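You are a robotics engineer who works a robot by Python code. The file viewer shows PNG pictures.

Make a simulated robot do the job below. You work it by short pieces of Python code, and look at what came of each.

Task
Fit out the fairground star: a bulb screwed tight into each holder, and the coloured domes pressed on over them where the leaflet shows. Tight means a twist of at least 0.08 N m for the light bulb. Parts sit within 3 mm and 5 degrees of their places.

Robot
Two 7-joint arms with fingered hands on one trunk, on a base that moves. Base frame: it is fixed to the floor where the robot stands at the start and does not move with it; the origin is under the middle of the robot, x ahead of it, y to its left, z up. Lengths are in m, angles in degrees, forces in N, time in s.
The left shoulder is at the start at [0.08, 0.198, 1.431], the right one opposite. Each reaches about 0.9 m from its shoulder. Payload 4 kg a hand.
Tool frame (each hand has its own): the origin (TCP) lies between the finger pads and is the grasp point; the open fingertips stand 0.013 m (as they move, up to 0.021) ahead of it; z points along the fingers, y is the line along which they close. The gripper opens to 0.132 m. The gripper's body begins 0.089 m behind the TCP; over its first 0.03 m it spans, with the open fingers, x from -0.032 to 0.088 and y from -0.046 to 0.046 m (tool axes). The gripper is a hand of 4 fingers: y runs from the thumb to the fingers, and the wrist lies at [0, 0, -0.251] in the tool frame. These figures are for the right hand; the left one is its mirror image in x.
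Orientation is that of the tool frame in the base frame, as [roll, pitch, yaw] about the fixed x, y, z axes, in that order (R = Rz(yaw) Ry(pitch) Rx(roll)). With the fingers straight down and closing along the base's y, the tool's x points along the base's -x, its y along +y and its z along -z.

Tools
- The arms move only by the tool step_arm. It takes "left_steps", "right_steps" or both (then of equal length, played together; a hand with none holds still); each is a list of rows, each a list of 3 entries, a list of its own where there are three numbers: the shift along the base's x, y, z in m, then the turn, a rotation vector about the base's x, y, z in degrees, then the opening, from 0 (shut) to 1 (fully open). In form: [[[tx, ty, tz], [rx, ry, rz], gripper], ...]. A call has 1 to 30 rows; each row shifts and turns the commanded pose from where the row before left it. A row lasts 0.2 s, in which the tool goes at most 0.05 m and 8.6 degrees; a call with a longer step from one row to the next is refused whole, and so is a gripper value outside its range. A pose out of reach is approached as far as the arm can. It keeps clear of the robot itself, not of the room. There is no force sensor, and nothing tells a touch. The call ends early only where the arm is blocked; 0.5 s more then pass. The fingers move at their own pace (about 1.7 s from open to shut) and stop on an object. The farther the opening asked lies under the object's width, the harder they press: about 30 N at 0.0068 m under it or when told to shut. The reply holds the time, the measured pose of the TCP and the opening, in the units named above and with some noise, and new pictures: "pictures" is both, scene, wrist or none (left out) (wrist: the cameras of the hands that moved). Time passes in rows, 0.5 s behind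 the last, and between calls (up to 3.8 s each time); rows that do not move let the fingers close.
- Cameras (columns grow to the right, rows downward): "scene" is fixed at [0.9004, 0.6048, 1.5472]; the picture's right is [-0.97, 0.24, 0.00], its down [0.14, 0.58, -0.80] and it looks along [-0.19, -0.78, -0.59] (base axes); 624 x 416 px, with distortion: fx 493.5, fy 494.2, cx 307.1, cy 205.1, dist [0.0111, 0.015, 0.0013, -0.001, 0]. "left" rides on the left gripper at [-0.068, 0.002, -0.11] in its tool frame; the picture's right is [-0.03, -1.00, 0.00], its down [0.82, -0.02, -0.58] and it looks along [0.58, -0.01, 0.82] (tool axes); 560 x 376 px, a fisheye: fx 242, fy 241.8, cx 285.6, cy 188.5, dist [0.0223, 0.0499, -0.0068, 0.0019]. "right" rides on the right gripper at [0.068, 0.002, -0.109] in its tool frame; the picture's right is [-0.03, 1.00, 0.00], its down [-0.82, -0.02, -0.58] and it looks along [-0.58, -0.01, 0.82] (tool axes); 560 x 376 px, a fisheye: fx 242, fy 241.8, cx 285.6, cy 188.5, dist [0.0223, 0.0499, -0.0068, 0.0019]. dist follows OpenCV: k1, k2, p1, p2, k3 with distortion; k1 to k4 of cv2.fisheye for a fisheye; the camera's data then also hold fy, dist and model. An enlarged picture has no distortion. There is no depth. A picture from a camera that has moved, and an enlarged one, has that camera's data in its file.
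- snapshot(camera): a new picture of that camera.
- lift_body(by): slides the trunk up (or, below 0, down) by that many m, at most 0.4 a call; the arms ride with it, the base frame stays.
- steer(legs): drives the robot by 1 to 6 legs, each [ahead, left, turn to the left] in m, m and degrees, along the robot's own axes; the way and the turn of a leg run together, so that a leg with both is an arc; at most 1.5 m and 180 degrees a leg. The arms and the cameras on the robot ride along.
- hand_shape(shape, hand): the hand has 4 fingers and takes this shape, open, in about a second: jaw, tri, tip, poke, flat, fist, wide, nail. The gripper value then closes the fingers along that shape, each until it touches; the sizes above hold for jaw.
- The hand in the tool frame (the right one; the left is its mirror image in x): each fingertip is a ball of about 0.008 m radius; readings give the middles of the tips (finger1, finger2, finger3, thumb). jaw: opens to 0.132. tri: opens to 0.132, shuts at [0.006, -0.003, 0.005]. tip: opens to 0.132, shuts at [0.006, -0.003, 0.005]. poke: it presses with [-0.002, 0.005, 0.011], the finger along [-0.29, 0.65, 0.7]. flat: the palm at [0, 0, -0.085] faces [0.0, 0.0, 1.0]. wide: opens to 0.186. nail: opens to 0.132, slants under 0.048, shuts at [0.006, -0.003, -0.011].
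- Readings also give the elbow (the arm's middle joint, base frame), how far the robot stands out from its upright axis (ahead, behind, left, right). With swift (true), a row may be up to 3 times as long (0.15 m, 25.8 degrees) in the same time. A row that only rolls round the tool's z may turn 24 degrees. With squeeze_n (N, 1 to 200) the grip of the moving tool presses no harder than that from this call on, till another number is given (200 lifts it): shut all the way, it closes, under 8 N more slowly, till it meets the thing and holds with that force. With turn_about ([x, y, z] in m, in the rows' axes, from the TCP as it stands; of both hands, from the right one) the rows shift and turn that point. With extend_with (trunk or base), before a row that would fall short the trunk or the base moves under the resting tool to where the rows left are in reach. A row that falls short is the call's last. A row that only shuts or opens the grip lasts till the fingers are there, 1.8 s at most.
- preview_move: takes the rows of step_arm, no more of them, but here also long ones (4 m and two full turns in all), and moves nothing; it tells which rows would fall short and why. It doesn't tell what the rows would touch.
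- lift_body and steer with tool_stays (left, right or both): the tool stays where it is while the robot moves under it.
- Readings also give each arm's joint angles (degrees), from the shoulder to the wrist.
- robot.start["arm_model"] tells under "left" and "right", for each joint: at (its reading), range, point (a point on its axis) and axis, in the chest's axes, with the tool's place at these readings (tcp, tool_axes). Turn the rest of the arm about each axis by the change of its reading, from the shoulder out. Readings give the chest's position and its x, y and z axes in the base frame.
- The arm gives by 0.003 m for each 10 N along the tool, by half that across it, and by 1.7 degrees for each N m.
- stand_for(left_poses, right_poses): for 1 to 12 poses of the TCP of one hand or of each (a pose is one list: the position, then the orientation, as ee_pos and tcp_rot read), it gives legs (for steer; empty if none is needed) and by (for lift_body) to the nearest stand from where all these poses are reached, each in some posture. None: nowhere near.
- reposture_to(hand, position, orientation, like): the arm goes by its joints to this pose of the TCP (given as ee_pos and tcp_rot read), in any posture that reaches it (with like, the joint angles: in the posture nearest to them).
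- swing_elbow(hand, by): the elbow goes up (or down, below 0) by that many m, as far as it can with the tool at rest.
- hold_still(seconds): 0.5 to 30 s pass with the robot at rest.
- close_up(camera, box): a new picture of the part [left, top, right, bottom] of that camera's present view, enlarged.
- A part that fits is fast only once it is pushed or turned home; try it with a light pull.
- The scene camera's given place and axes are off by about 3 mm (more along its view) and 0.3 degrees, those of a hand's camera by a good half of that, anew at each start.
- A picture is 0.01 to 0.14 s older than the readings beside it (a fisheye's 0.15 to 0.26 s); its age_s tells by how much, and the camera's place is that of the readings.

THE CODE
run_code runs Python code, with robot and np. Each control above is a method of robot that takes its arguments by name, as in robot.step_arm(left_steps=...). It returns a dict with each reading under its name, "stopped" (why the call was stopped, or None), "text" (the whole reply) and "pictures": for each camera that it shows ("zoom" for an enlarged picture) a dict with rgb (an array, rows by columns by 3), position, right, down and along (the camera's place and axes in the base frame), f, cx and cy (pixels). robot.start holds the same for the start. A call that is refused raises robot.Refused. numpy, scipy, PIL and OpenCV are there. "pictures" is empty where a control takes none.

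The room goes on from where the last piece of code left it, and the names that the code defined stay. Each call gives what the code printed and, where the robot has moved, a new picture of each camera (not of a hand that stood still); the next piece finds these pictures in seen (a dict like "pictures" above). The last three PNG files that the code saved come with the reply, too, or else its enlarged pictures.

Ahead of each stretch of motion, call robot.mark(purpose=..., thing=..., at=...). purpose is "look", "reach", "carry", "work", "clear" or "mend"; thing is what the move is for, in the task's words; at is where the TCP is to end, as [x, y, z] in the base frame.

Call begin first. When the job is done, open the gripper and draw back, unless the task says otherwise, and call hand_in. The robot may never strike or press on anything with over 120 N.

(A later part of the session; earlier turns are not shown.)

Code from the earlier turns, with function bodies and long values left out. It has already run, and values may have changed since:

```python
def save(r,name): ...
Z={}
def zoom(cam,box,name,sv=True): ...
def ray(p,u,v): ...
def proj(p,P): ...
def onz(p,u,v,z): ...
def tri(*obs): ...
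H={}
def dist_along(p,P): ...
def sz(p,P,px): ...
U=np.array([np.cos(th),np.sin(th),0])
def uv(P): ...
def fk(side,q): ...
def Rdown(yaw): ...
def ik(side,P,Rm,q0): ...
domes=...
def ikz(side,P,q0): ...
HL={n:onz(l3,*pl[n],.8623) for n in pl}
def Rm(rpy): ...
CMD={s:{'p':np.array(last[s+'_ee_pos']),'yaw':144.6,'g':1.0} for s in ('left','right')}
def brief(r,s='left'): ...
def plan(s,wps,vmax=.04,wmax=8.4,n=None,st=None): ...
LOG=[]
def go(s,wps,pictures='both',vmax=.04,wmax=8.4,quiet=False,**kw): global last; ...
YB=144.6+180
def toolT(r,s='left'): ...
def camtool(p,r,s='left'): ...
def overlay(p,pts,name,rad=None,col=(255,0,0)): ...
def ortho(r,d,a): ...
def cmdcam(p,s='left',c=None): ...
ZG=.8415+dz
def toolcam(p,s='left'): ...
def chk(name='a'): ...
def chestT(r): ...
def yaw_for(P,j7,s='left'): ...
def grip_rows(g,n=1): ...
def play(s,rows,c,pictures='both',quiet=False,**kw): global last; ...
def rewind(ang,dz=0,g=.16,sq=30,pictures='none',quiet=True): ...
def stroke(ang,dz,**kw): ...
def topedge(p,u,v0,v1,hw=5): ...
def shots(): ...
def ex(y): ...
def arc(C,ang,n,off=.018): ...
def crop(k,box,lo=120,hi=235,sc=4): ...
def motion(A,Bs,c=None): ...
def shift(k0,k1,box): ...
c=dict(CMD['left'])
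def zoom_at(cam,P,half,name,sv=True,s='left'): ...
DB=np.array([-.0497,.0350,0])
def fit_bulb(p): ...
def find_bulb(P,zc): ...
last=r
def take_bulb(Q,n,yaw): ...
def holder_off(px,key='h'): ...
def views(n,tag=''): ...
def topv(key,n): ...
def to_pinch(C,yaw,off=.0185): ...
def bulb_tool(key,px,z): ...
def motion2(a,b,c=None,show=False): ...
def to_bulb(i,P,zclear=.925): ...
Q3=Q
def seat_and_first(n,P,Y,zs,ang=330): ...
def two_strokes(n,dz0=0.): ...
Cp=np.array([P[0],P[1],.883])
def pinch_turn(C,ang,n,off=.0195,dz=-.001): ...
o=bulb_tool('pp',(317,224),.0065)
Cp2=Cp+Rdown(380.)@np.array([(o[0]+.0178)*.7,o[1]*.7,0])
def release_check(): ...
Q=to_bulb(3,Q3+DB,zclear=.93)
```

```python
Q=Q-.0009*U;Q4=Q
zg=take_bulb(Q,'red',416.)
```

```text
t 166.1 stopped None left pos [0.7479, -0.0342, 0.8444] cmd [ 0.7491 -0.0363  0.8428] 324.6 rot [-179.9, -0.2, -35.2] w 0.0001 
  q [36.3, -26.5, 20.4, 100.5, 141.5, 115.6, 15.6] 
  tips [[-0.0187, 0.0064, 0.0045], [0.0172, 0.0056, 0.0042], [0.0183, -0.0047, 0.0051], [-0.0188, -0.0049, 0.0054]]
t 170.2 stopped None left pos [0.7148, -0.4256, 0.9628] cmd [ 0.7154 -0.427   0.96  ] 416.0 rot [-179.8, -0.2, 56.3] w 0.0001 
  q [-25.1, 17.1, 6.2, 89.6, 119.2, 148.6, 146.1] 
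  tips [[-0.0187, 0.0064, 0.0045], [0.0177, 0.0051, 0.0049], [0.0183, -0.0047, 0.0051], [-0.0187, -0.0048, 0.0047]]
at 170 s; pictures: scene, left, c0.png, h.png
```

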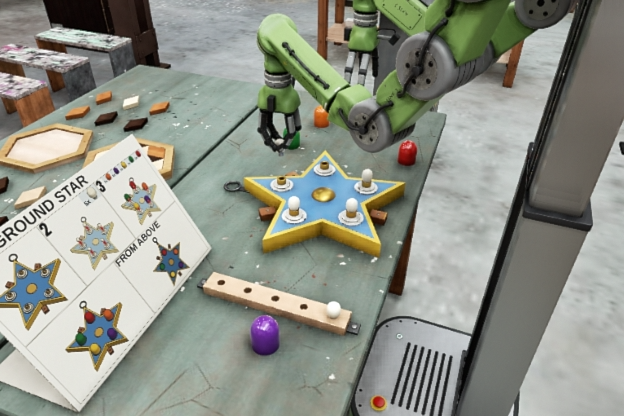

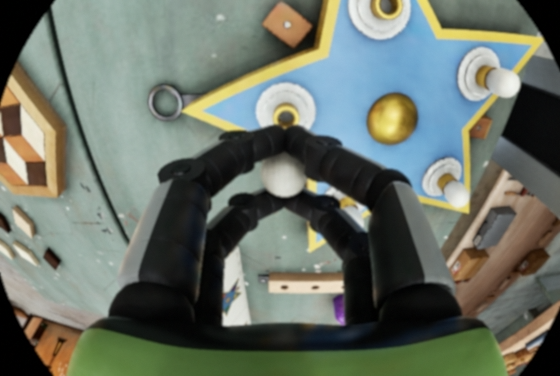

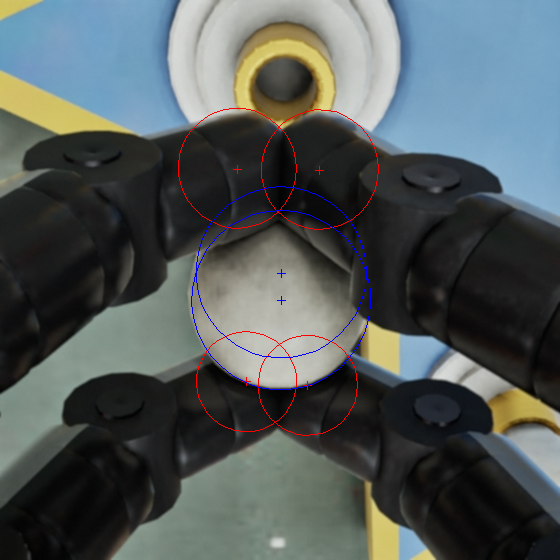

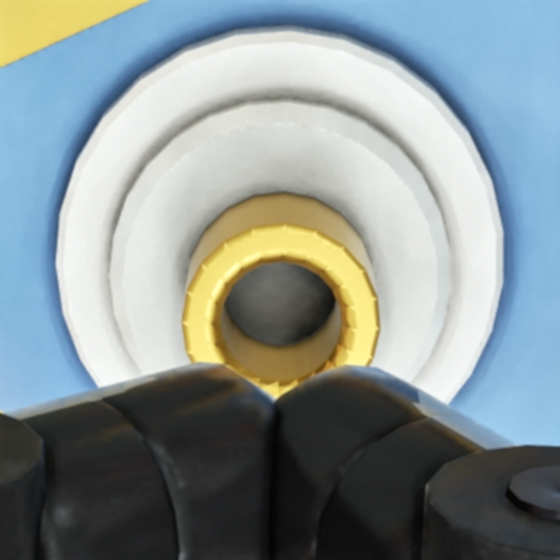

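```python
P=holder_off((281.5,323));Y=CMD['left']['yaw']
r=go('left',[([P[0],P[1],.92],Y,0,2),([P[0],P[1],.902],Y,0,3)])
views('red');zoom('left',[235,85,335,185],'l15')
```

```text
offset [ 0.0003  0.002  -0.1005]
t 171.5 stopped None left pos [0.7145, -0.4233, 0.9039] cmd [ 0.7157 -0.425   0.902 ] 416.0 rot [-179.8, -0.2, 56.1] w 0.0001 
  q [-25.0, 18.4, -0.9, 85.9, 132.9, 129.9, 159.7] 
  tips [[-0.0187, 0.0064, 0.0045], [0.0177, 0.0051, 0.0049], [0.0183, -0.0047, 0.0051], [-0.0187, -0.0048, 0.0047]]
at 172 s; pictures: scene, left, sred.png, rred.png, l15.png
```

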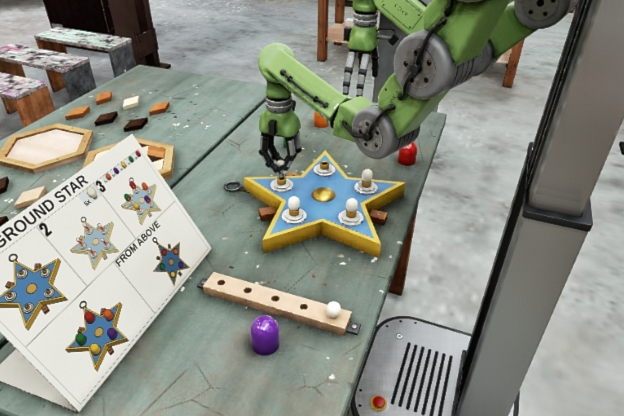

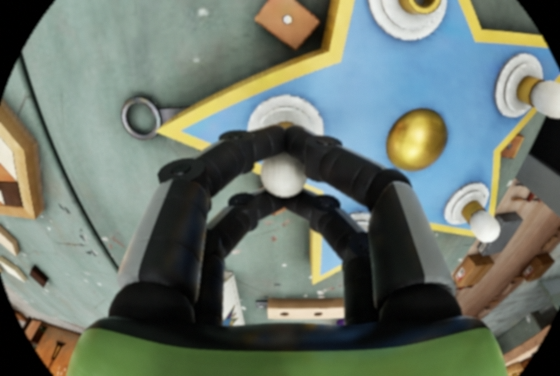

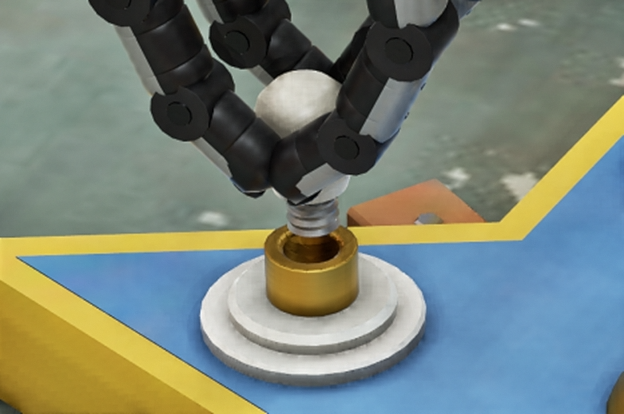

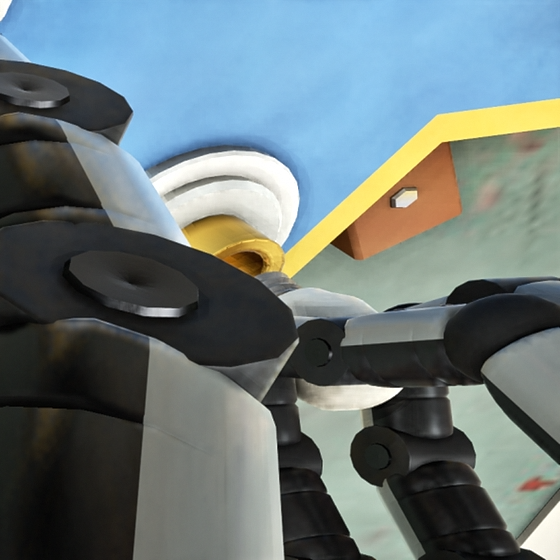

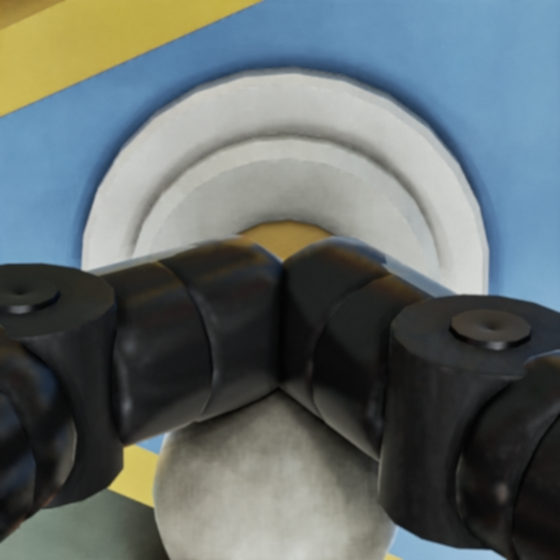

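```python
P=P+.0004*np.array([.97,-.24,0])
seat_and_first('red',P,Y,.8895)
```

```text
t 172.8 stopped None left pos [0.7164, -0.422, 0.8933] cmd [ 0.7161 -0.4251  0.8895] 416.0 rot [180.0, -0.2, 56.2] w 0.0001 
  q [-25.0, 18.7, -1.9, 84.5, 135.0, 126.5, 161.8] 
  tips [[-0.0187, 0.0064, 0.0045], [0.0177, 0.0051, 0.0049], [0.0183, -0.0047, 0.0051], [-0.0187, -0.0048, 0.0047]]
t 176.6 stopped None left pos [0.7146, -0.4244, 0.8901] cmd [ 0.7161 -0.4251  0.8875] 86.0 rot [-179.9, -0.2, 86.2] w 0.0001 
  q [-25.0, 7.7, 21.5, 69.5, 137.5, 122.6, -165.9] 
  tips [[-0.0187, 0.0064, 0.0045], [0.0177, 0.0051, 0.0049], [0.0183, -0.0047, 0.0051], [-0.0187, -0.0035, 0.0055]]
sred (np.float64(69.33), np.float64(25.14))
red0 (np.float64(103.33), np.float64(15.02))
red1 (np.float64(111.71), np.float64(12.53))
at 177 s; pictures: scene, left, red0.png, red1.png, c1.png
```

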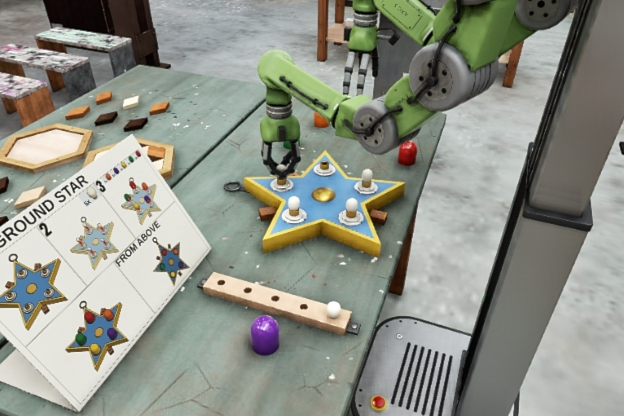

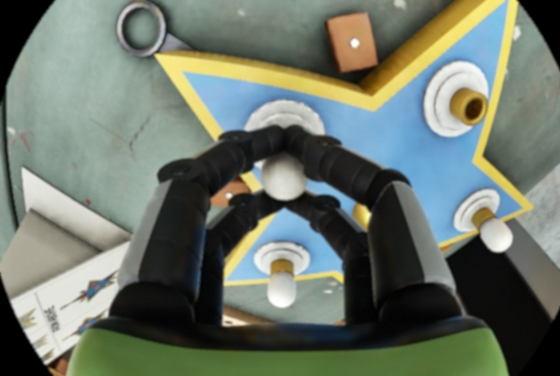

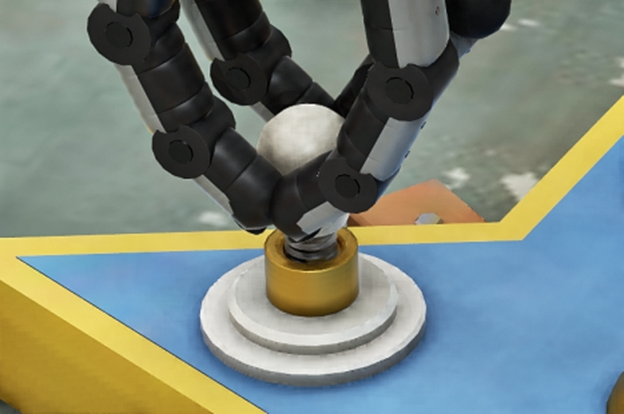

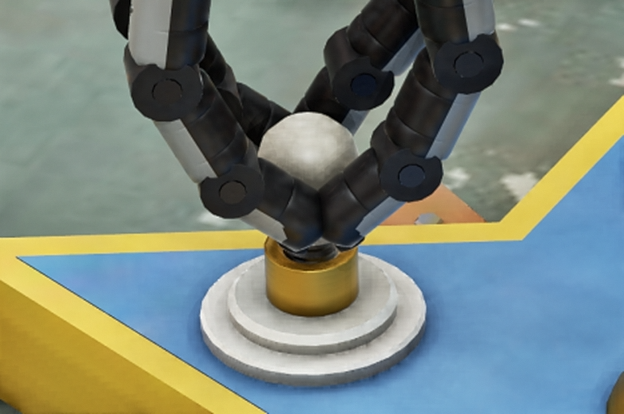

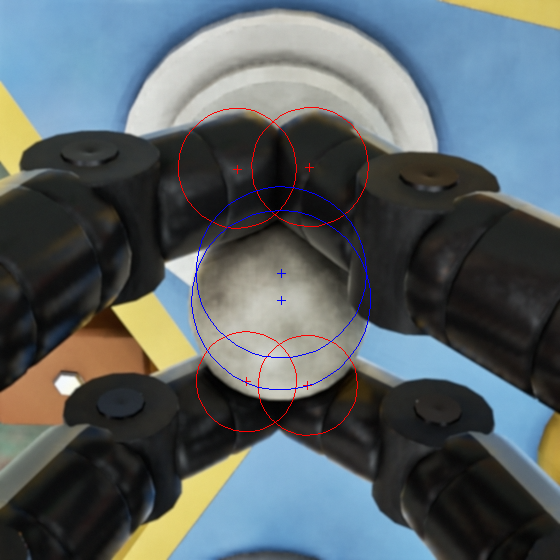

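```python
two_strokes('red')
Cr=np.array([P[0],P[1],.8825])
r=to_pinch(Cr,390.,.0195)
```

```text
t 185.8 stopped None left pos [0.7159, -0.4229, 0.887] cmd [ 0.7161 -0.4251  0.8853] 86.0 rot [-179.9, -0.3, 86.0] w 0.0001 
  q [-24.9, 4.9, 28.1, 65.3, 137.9, 121.9, -165.6] 
  tips [[-0.0182, 0.0061, 0.0063], [0.0183, 0.0054, 0.0047], [0.0176, -0.0042, 0.0054], [-0.019, -0.0048, 0.0053]]
(np.float64(120.16), np.float64(10.02))
t 195.8 stopped None left pos [0.7149, -0.4239, 0.8874] cmd [ 0.7161 -0.4251  0.8831] 86.0 rot [-179.8, -0.3, 86.0] w 0.0001 
  q [-24.9, 2.8, 33.3, 61.3, 138.7, 120.8, -164.9] 
  tips [[-0.0182, 0.0052, 0.0044], [0.0181, 0.0045, 0.0048], [0.0177, -0.0067, 0.0045], [-0.0177, -0.0051, 0.0046]]
(np.float64(128.61), np.float64(7.5))
t 200.4 stopped None left pos [0.7318, -0.414, 0.8871] cmd [ 0.733  -0.4153  0.8825] 390.0 rot [-179.9, -0.2, 30.3] w 0.0384 
  q [-22.6, 13.3, 9.3, 79.0, 134.8, 127.0, 133.3] 
  tips [[-0.0184, 0.0269, 0.0051], [0.0179, 0.0267, 0.0053], [0.018, -0.0266, 0.0041], [-0.0182, -0.0273, 0.0055]]
at 200 s; pictures: scene, left, red3.png, pp.png
```

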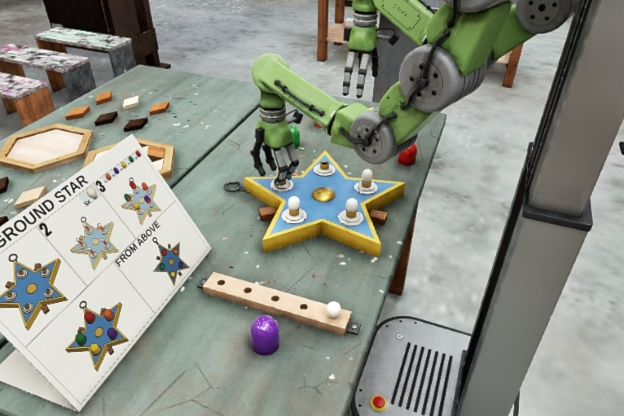

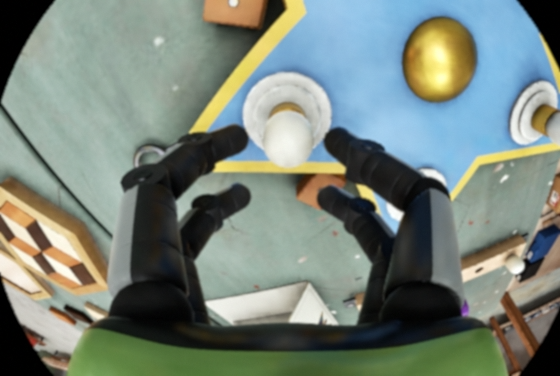

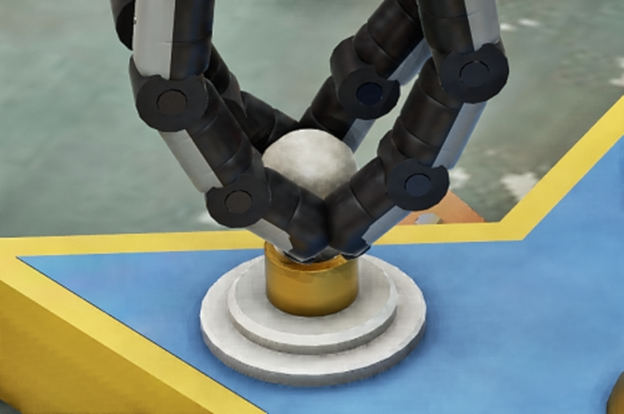

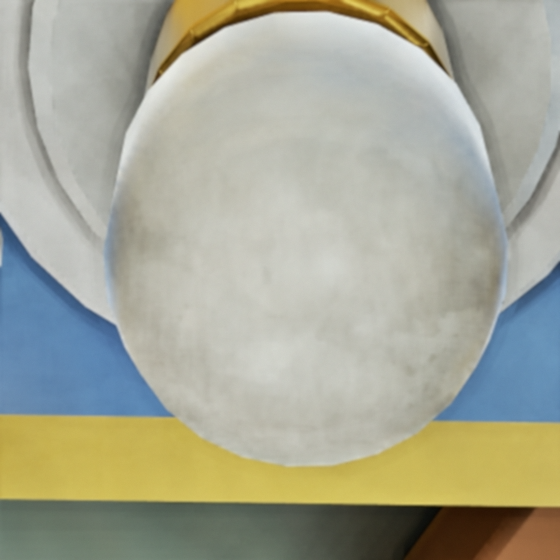

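```python
o=bulb_tool('pp',(306,238),.008);print(o)
Cr2=Cr+Rdown(390.)@np.array([(o[0]+.0178)*.7,o[1]*.7,0])-[0,0,.002]
pinch_turn(Cr2,127,'red')
```

```text
[-0.01757383 -0.00120811  0.008     ]
t 205.8 stopped None left pos [0.7125, -0.4431, 0.8842] cmd [ 0.7135 -0.4436  0.8795] 263.0 rot [179.9, 0.0, -96.4] w 0.014 
  q [-26.3, 12.4, 17.1, 69.1, 137.9, 122.2, 13.1] 
  tips [[-0.0183, 0.0162, 0.0039], [0.0183, 0.0042, 0.0046], [0.0182, -0.0047, 0.0043], [-0.0187, -0.0171, 0.0045]]
(np.float64(131.57), np.float64(6.62))
at 206 s; pictures: scene, left, red4.png, pq.png
```

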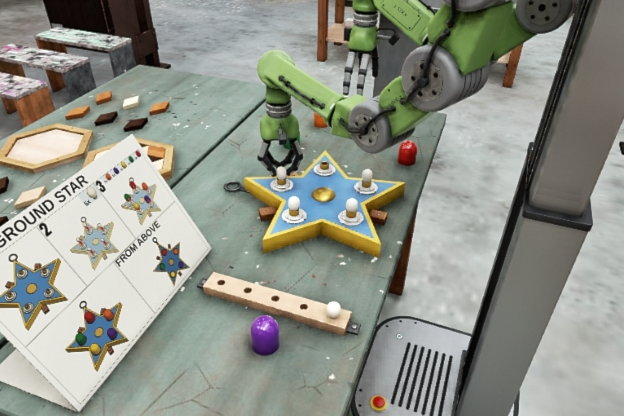

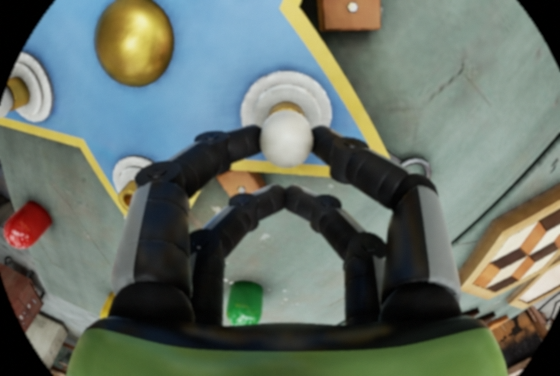

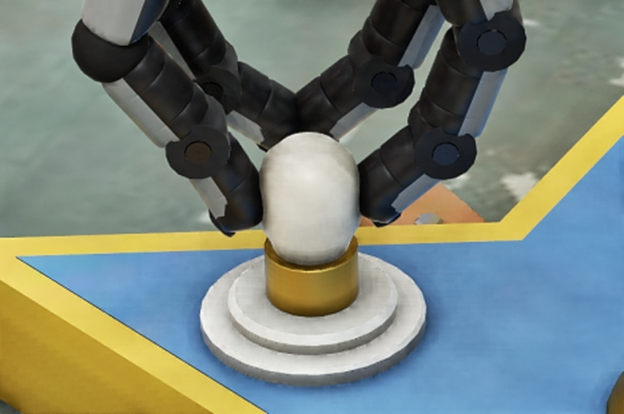

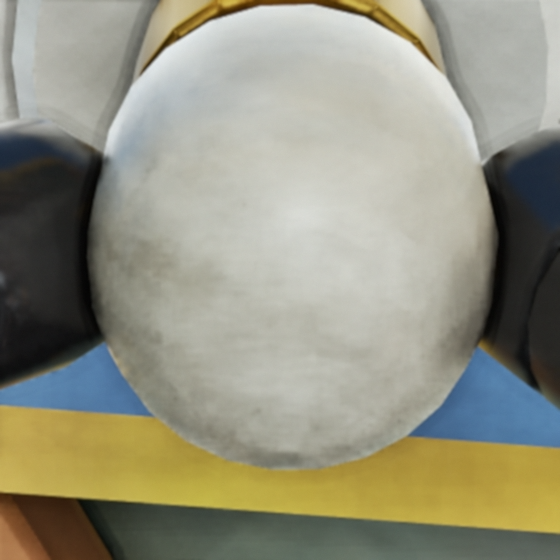

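```python
w=arc(Cr2-[0,0,.001],12,2,.0195);r=go('left',w+[w[-1],w[-1]],pictures='none')
zoom_at('scene',H['red']+[0,0,.012],21,'red5');print(topv('red5','red'))
release_check()
```

```text
t 206.7 stopped None left pos [0.708, -0.4417, 0.8844] cmd [ 0.7095 -0.4427  0.8795] 251.0 rot [179.8, 0.2, -108.5] w 0.014 
  q [-26.7, 11.4, 18.4, 68.9, 137.6, 122.6, 1.3] 
  tips [[-0.0183, 0.0162, 0.0039], [0.0183, 0.0042, 0.0046], [0.0182, -0.0047, 0.0043], [-0.0187, -0.0171, 0.0045]]
(np.float64(131.85), np.float64(6.54))
n 209 tool shift [-0.49  0.38  0.27] turn [ 0.041  0.051 -0.305] res 0.34 twist Nm 0.179 about bulb 0.222
yaw readings -108.5 -108.6 J7 1.3 1.2
at 208 s; pictures: scene, left, red5.png
```

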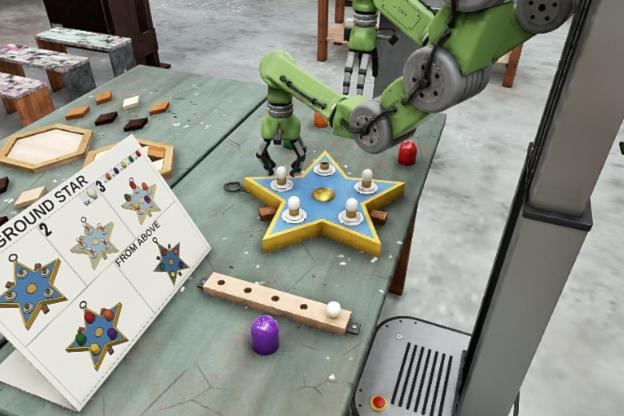

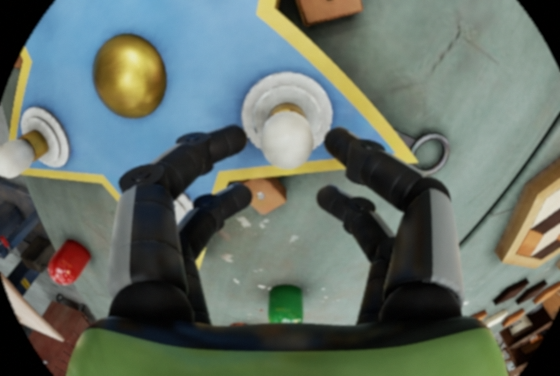

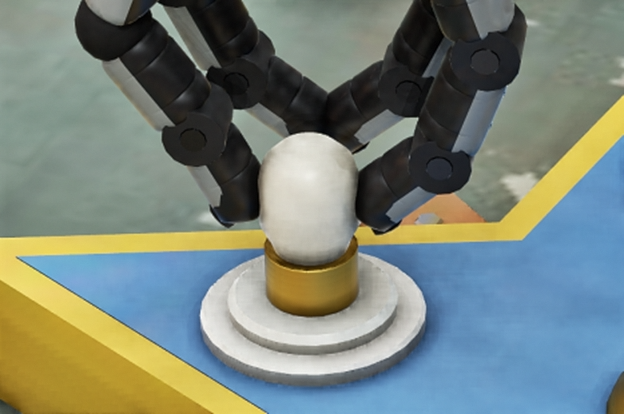

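```python
def prof(key,n):
    p=Z[key];u,v=proj(p,[H[n]+[0,0,.034]])[0];v0=topv(key,n)[0]
    return np.round([topedge(p,u+du,int(v0)-6,int(v0)+12,2) for du in (-12,-6,0,6,12)],2)
zoom_at('scene',H['red']+[0,0,.012],21,'red6',False)
for k in ('red4','red5','red6'): print(k,prof(k,'red'))
Cr3=Cr2-[0,0,.001]
robot.mark(purpose='work',thing='bulb',at=list(CMD['left']['p']))
c=dict(CMD['left']);c['g']=0.
play('left',grip_rows(0,2),c,squeeze_n=16,pictures='none')
r=go('left',arc(Cr3,22,3,.0195),pictures='none')
r=robot.hold_still(seconds=.5);last=r;brief(r)
zoom_at('scene',H['red']+[0,0,.012],21,'red7');print(prof('red7','red'))
```

```text
red4 [132.71 131.78 131.34 131.92 133.05]
red5 [133.01 132.05 131.85 132.13 133.15]
Traceback (most recent call last):
  File "code71", line 6, in <module>
    for k in ('red4','red5','red6'): print(k,prof(k,'red'))
                                             ~~~~^^^^^^^^^
  File "code71", line 4, in prof
    return np.round([topedge(p,u+du,int(v0)-6,int(v0)+12,2) for du in (-12,-6,0,6,12)],2)
                     ~~~~~~~^^^^^^^^^^^^^^^^^^^^^^^^^^^^^^^
  File "code33", line 6, in topedge
    w=g[i-2:i+3].clip(0);return v0+(w*np.arange(i-2,i+3)).sum()/w.sum()
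                                    ~^~~~~~~~~~~~~~~~~~~
ValueError: operands could not be broadcast together with shapes (3,) (5,)
at 208 s; pictures: 338_zoom.png
```

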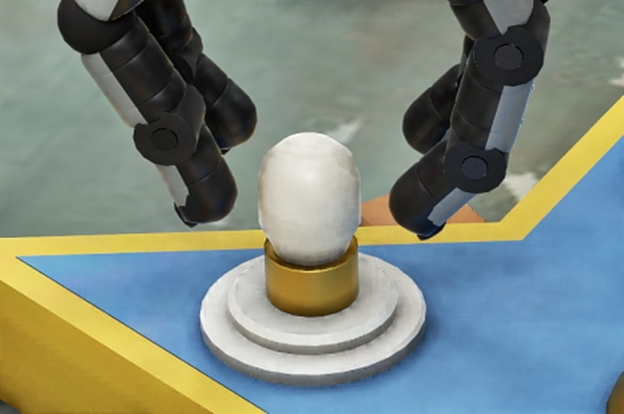

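```python
def prof(key,u,v0): 
    try: return np.round([topedge(Z[key],u+du,v0-6,v0+12,2) for du in (-12,-6,0,6,12)],2)
    except Exception as e: return e
for k in ('red4','red5','red6'): print(k,prof(k,308,131))
Cr3=Cr2-[0,0,.001]
robot.mark(purpose='work',thing='bulb',at=list(CMD['left']['p']))
c=dict(CMD['left']);c['g']=0.
play('left',grip_rows(0,2),c,squeeze_n=16,pictures='none')
r=go('left',arc(Cr3,22,3,.0195),pictures='none')
r=robot.hold_still(seconds=.5);last=r;brief(r)
zoom_at('scene',H['red']+[0,0,.012],21,'red7');print(prof('red7',308,131))
```

```text
red4 [132.86 131.86 131.32 131.82 132.88]
red5 [133.18 132.16 131.85 132.01 132.97]
red6 [133.16 132.15 131.92 132.06 133.09]
t 209.8 stopped None left pos [0.708, -0.4413, 0.8841] cmd [ 0.7095 -0.4427  0.8795] 251.0 rot [179.8, 0.2, -108.6] w 0.0143 
  q [-26.7, 11.4, 18.4, 68.8, 137.6, 122.5, 1.2] 
  tips [[-0.0175, 0.0196, 0.0048], [0.0187, 0.0095, 0.0059], [0.018, -0.0063, 0.006], [-0.018, -0.0213, 0.0061]]
t 211.0 stopped None left pos [0.7012, -0.439, 0.8843] cmd [ 0.703  -0.439   0.8795] 229.0 rot [179.9, -0.1, -130.8] w 0.0129 
  q [-27.2, 9.0, 20.9, 69.0, 138.0, 122.5, -20.4] 
  tips [[-0.018, 0.0168, 0.0053], [0.0184, 0.0057, 0.0044], [0.0173, -0.004, 0.0054], [-0.0194, -0.018, 0.0055]]
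t 211.5 stopped None left pos [0.7012, -0.439, 0.8844] cmd [ 0.703  -0.439   0.8795] 229.0 rot [179.8, -0.2, -130.8] w 0.0129 
  q [-27.2, 9.0, 20.9, 69.0, 138.0, 122.5, -20.5] 
  tips [[-0.018, 0.0168, 0.0053], [0.0184, 0.0057, 0.0044], [0.0173, -0.004, 0.0054], [-0.0194, -0.018, 0.0055]]
[133.19 132.25 131.91 132.02 133.04]
at 211 s; pictures: scene, left, red7.png
```

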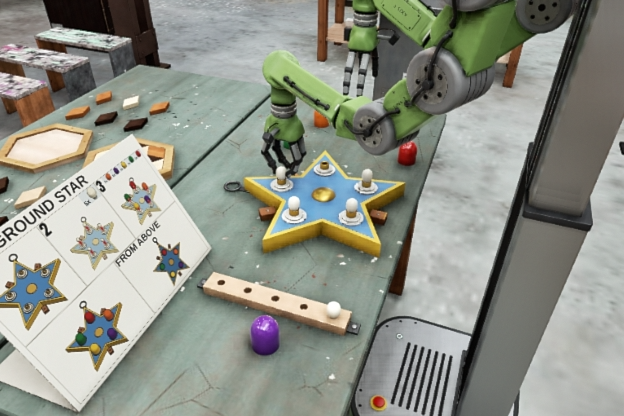

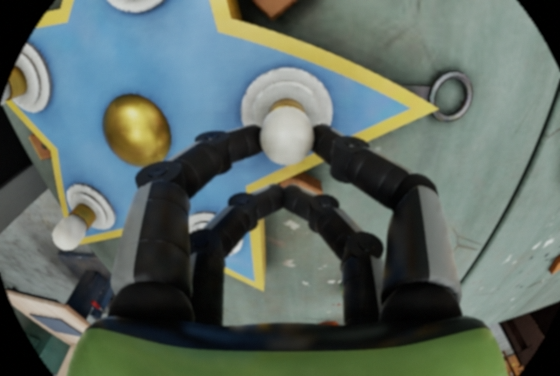

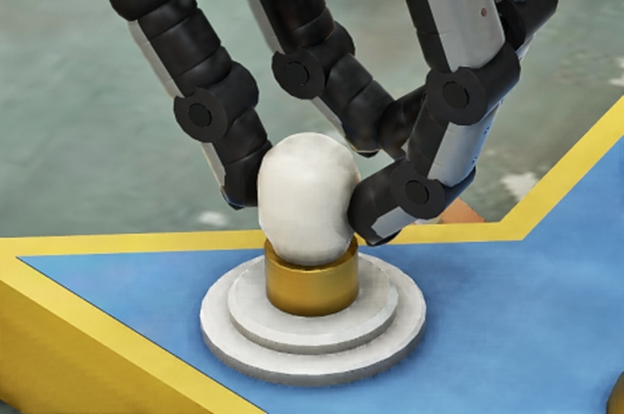

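```python
release_check()
```

```text
n 60 tool shift [-1.82 -0.08  0.39] turn [ 0.058 -0.138  0.009] res 1.0 twist Nm -0.005 about bulb -0.014
yaw readings -130.8 -130.9 J7 -20.5 -20.6
at 213 s; pictures: scene, left
```

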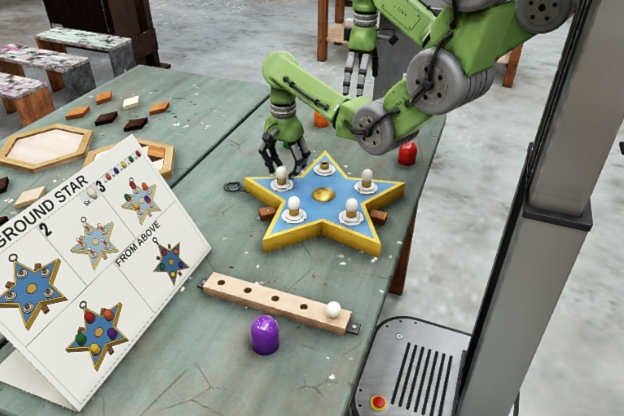

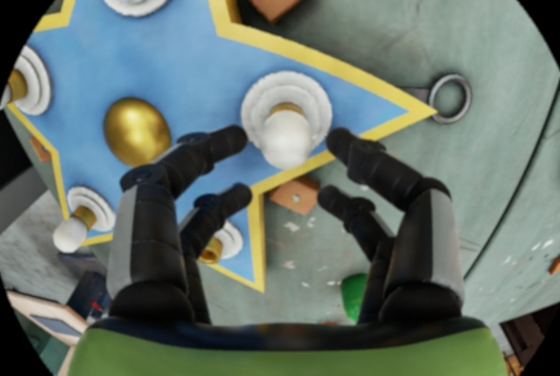

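```python
def go2(wl,wr,pictures='both',vmax=.04,**kw):
    global last
    rl,cl=plan('left',wl,vmax);rr,cr=plan('right',wr,vmax)
    n=max(len(rl),len(rr))
    rl+=grip_rows(cl['g'],n-len(rl));rr+=grip_rows(cr['g'],n-len(rr))
    for i in range(0,n,30):
        r=robot.step_arm(left_steps=rl[i:i+30],right_steps=rr[i:i+30],pictures=pictures,**kw);last=r;LOG.append(r)
        if r['stopped']: print('STOPPED',r['text']);break
    CMD['left'],CMD['right']=cl,cr;brief(r,'left');brief(r,'right');return r
CMD['right']['p']=np.mean([rr['right_ee_pos'] for rr in LOG[-40:]],0);print(CMD['right'])
P5=Q4+DB;c=CMD['left'];mid=c['p']+.9*(P5-c['p']);mid[2]=.93
Do=domes['orange']+[.002,0,0]
robot.mark(purpose='reach',thing='bulb',at=[P5[0],P5[1],ZG])
r=go2([([*c['p'][:2],.93],c['yaw'],.29,2),(mid,c['yaw']+.9*(YB-c['yaw']),.29),([P5[0],P5[1],.898],YB,.29,2),([P5[0],P5[1],.895],YB,.29)],
      [([Do[0],Do[1],.95],144.6,.65,14)],vmax=.036)
dz=CMD['left']['p'][2]-r['left_ee_pos'][2]
Q=find_bulb(P5,.8363+np.clip(dz,-.004,.002)*.6)-.0015*U;print(Q,P5)
```

```text
{'p': array([ 0.4616275, -0.588315 ,  1.02811  ]), 'yaw': 144.6, 'g': 1.0}
t 217.5 stopped None left pos [0.6996, -0.0007, 0.9007] cmd [ 0.6994 -0.0013  0.895 ] 324.6 rot [-179.9, 0.0, -35.2] w 0.0371 
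  q [46.6, -35.1, 21.7, 116.0, 134.2, 128.3, -2.0] 
  tips [[-0.0179, 0.0271, 0.0053], [0.0182, 0.0266, 0.0059], [0.0188, -0.0271, 0.0059], [-0.0188, -0.0264, 0.0048]]
t 217.5 stopped None right pos [0.5034, -0.8, 0.9503] cmd [ 0.5056 -0.8014  0.95  ] 144.6 rot [179.9, 0.1, 144.6] w 0.0871 
  q [26.2, 14.2, 35.3, 50.6, 136.5, 124.5, 20.2] 
  tips [[0.0179, 0.05, 0.0059], [-0.0178, 0.0501, 0.0063], [-0.0179, -0.0495, 0.0062], [0.0181, -0.0503, 0.0048]]
px [284.4 298.4]
[ 6.9870770e-01 -7.8505336e-04  8.3390000e-01] [ 0.69935344 -0.00127778  0.8351    ]
at 218 s; pictures: scene, right, left, fb.png
```

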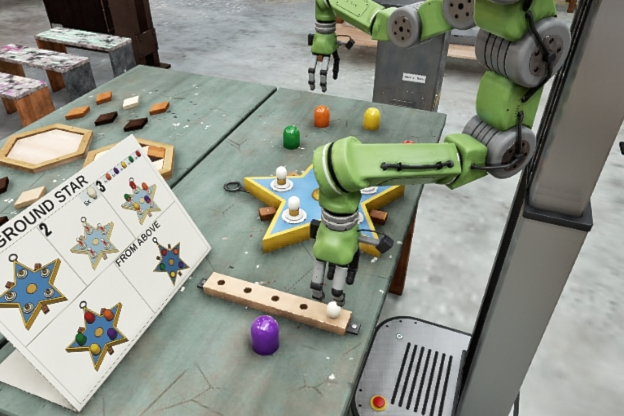

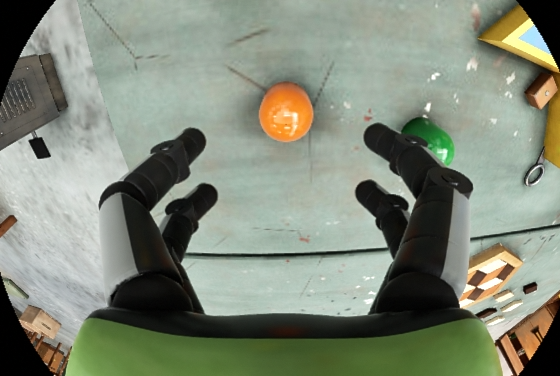

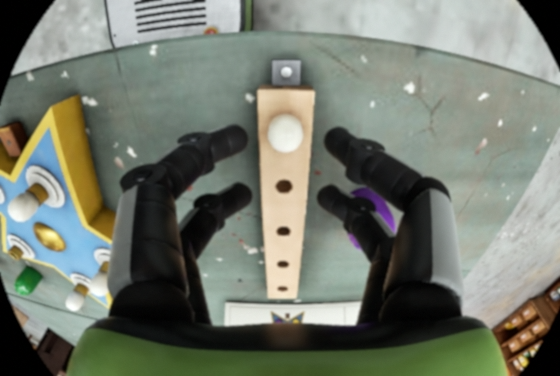

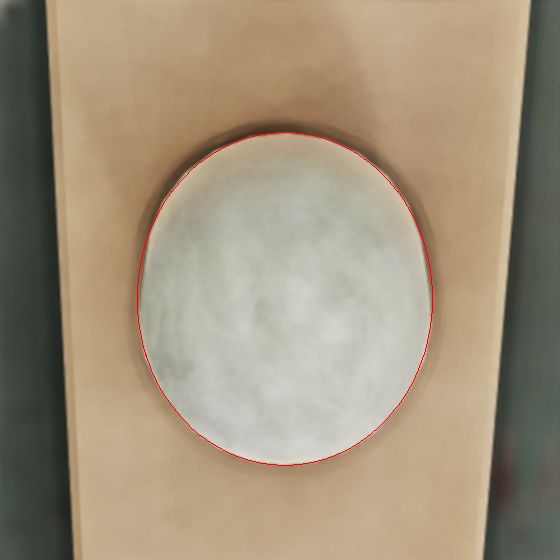

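```python
CMD['left']['p']=CMD['left']['p']+[0,0,.004]
Q=find_bulb(P5,.8363)-.0015*U;print(Q)
Cg=HL['green']+np.array([0,-.001,0])
zg=take_bulb(Q,'orange',399.)
```

```text
px [284.5 307.4]
[ 0.69926364 -0.00114049  0.8363    ]
t 220.2 stopped None left pos [0.6988, 0.0012, 0.8443] cmd [ 0.6993 -0.0011  0.8428] 324.6 rot [-179.9, 0.0, -35.2] w 0.0 
  q [46.7, -31.4, 14.5, 110.0, 142.7, 113.6, 6.3] 
  tips [[-0.0186, 0.0057, 0.0049], [0.0184, 0.0061, 0.0058], [0.0184, -0.0059, 0.0052], [-0.019, -0.005, 0.005]]
t 224.7 stopped None left pos [0.5883, -0.4678, 0.9614] cmd [ 0.5911 -0.4696  0.96  ] 399.0 rot [-179.9, 0.1, 39.2] w 0.0 
  q [-42.3, 16.4, 5.0, 91.2, 120.1, 147.7, 146.9] 
  tips [[-0.0186, 0.0057, 0.0049], [0.0179, 0.0048, 0.005], [0.0183, -0.0055, 0.0049], [-0.0177, -0.0053, 0.0053]]
at 225 s; pictures: scene, left, fb.png, c0.png, h.png
```

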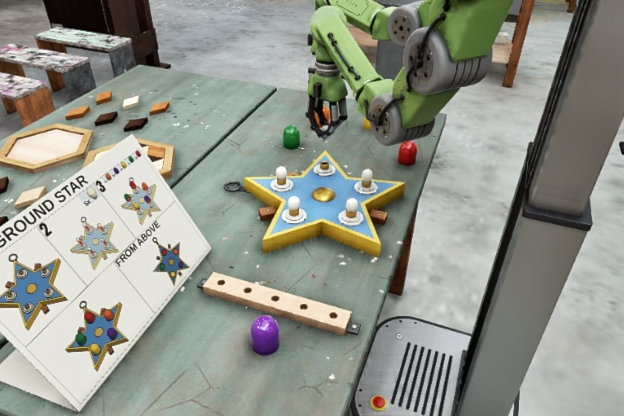

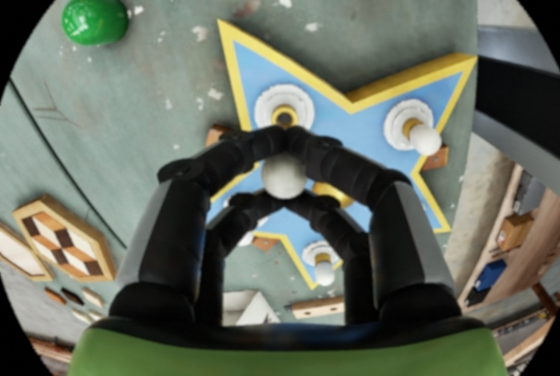

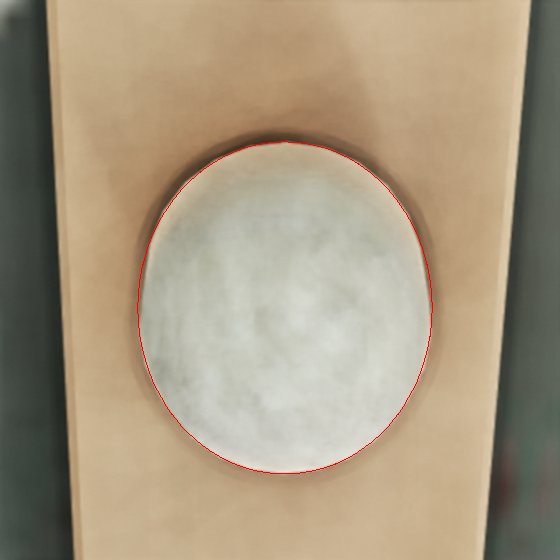

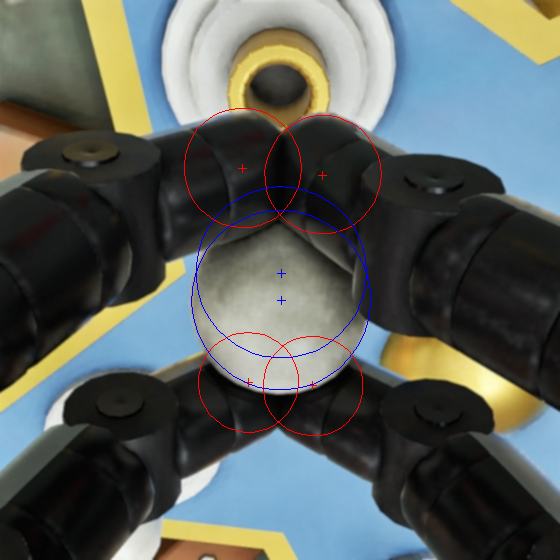

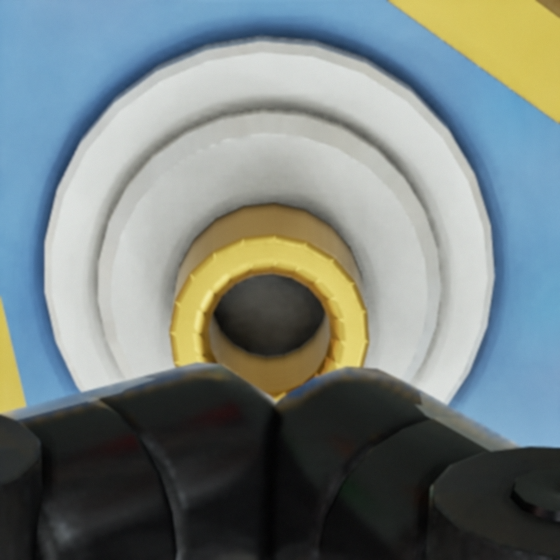

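```python
P=holder_off((269.5,335));Y=CMD['left']['yaw']
r=go('left',[([P[0],P[1],.92],Y,0,2),([P[0],P[1],.902],Y,0,3)])
zoom_at('scene',H['orange']+[0,0,.012],21,'sorange');zoom('left',[235,85,335,185],'l16')
```

```text
offset [ 0.0024  0.0009 -0.0991]
t 226.7 stopped None left pos [0.5926, -0.466, 0.9024] cmd [ 0.5934 -0.4686  0.902 ] 399.0 rot [-179.8, 0.1, 39.2] w 0.0 
  q [-41.8, 17.7, -1.7, 86.8, 133.8, 128.9, 160.1] 
  tips [[-0.0186, 0.0057, 0.0049], [0.0179, 0.0048, 0.005], [0.0183, -0.0055, 0.0049], [-0.0194, -0.0052, 0.0054]]
at 227 s; pictures: scene, left, sorange.png, l16.png
```

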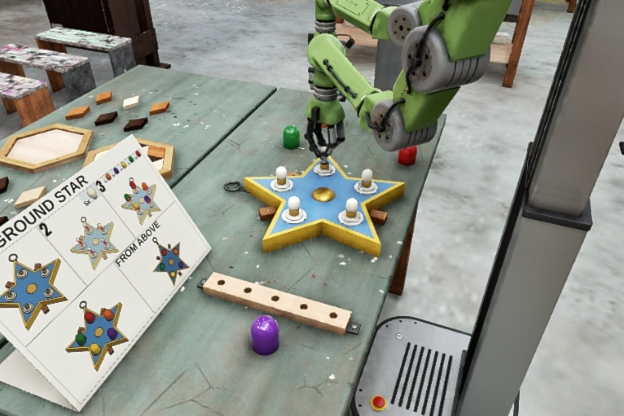

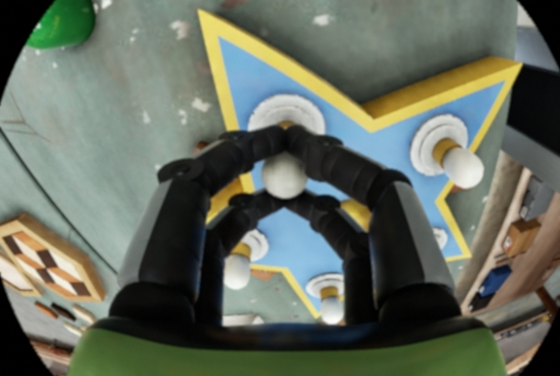

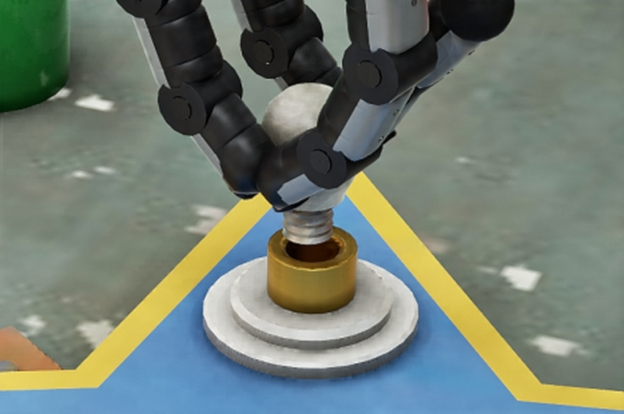

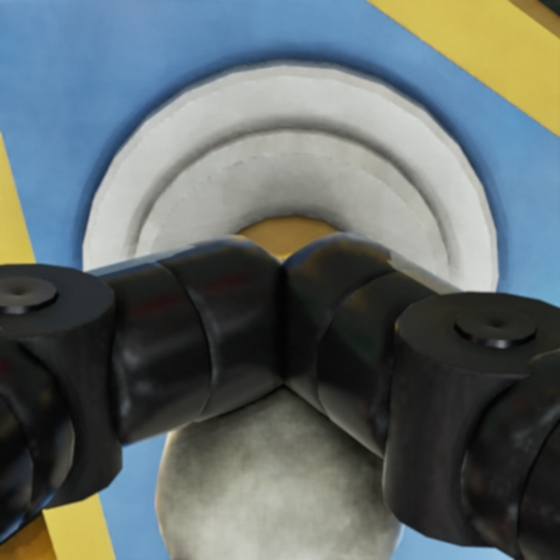

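```python
P=P+np.array([-.00135,-.00045,0])
seat_and_first('orange',P,Y,.8893)
```

```text
t 228.2 stopped None left pos [0.5913, -0.4671, 0.8896] cmd [ 0.5921 -0.4691  0.8893] 399.0 rot [-179.9, 0.1, 39.2] w 0.0 
  q [-42.0, 18.1, -2.8, 85.3, 136.0, 125.4, 162.6] 
  tips [[-0.0186, 0.0057, 0.0049], [0.0179, 0.0048, 0.005], [0.0183, -0.0055, 0.0049], [-0.0194, -0.0052, 0.0054]]
t 232.0 stopped None left pos [0.5903, -0.4665, 0.8874] cmd [ 0.5921 -0.4691  0.8873] 69.0 rot [-179.9, -0.2, 69.1] w 0.0 
  q [-42.1, 7.6, 19.8, 71.1, 137.8, 122.2, -165.5] 
  tips [[-0.0186, 0.0057, 0.0049], [0.0179, 0.0048, 0.005], [0.0183, -0.0055, 0.0049], [-0.0194, -0.0052, 0.0054]]
sorange (np.float64(82.64), np.float64(21.6))
orange0 (np.float64(108.33), np.float64(13.76))
orange1 (np.float64(116.62), np.float64(11.23))
at 232 s; pictures: scene, left, orange0.png, orange1.png, c1.png
```

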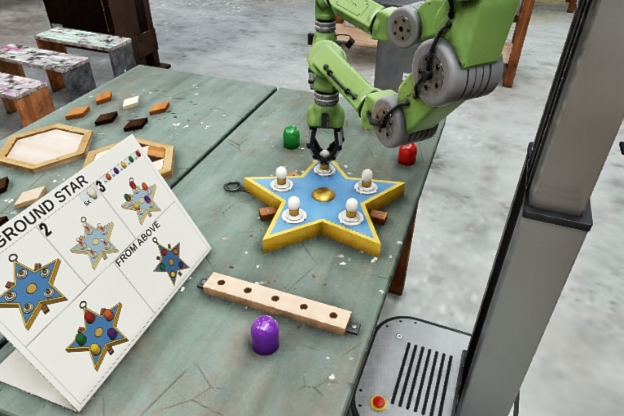

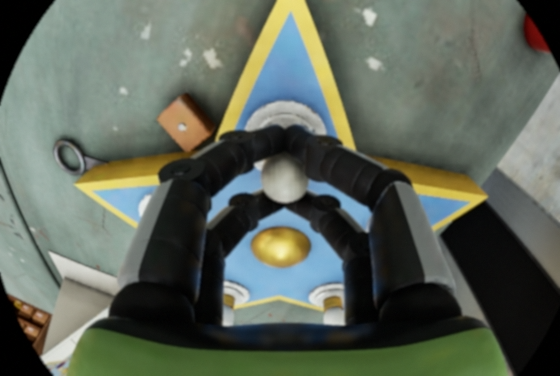

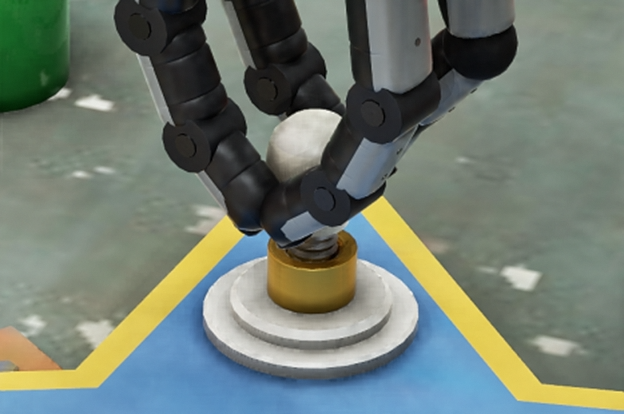

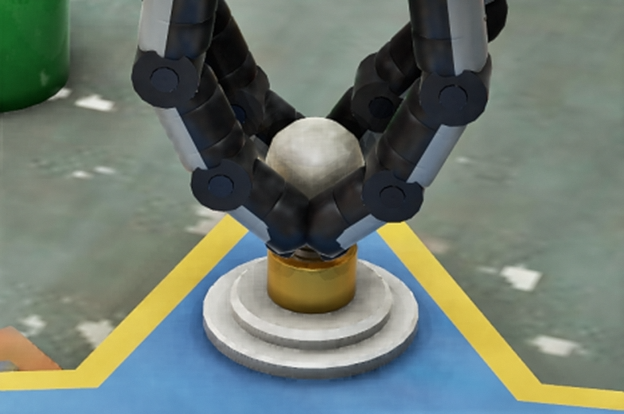

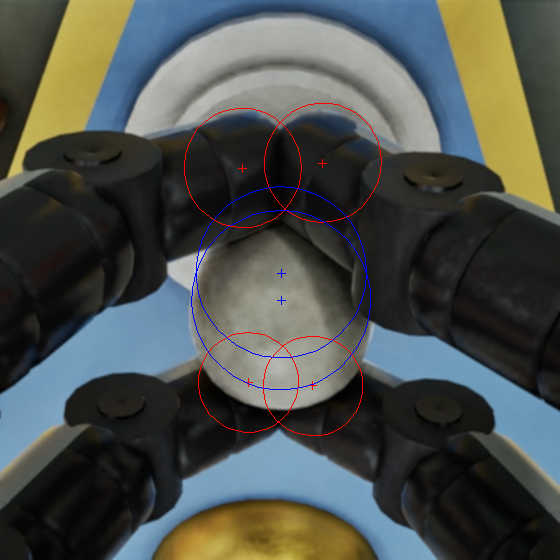

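```python
two_strokes('orange',dz0=.0005)
Co=np.array([P[0],P[1],.8835])
r=to_pinch(Co,396.,.0195)
```

```text
t 241.5 stopped None left pos [0.5904, -0.4672, 0.885] cmd [ 0.5921 -0.4691  0.8856] 69.0 rot [-179.8, -0.3, 69.1] w 0.0 
  q [-42.2, 4.9, 25.9, 67.0, 138.2, 121.5, -164.9] 
  tips [[-0.0174, 0.0057, 0.0056], [0.018, 0.0051, 0.0039], [0.018, -0.0056, 0.0057], [-0.0194, -0.0039, 0.0052]]
(np.float64(123.4), np.float64(9.16))
t 250.3 stopped None left pos [0.5912, -0.4673, 0.8829] cmd [ 0.5921 -0.4691  0.8839] 69.0 rot [-179.7, -0.1, 69.1] w 0.0 
  q [-42.1, 3.1, 30.1, 63.8, 139.2, 119.9, -164.1] 
  tips [[-0.0174, 0.0056, 0.0048], [0.018, 0.0041, 0.004], [0.0184, -0.006, 0.0052], [-0.019, -0.0045, 0.0052]]
(np.float64(133.05), np.float64(6.21))
t 254.6 stopped None left pos [0.6066, -0.4563, 0.8837] cmd [ 0.6079 -0.4576  0.8835] 396.0 rot [180.0, -0.2, 36.7] w 0.039 
  q [-39.8, 11.8, 7.6, 81.9, 135.1, 126.5, 157.0] 
  tips [[-0.0186, 0.0271, 0.0044], [0.0184, 0.0275, 0.0058], [0.0185, -0.0273, 0.0053], [-0.019, -0.0267, 0.0053]]
at 255 s; pictures: scene, left, orange3.png, pp.png
```

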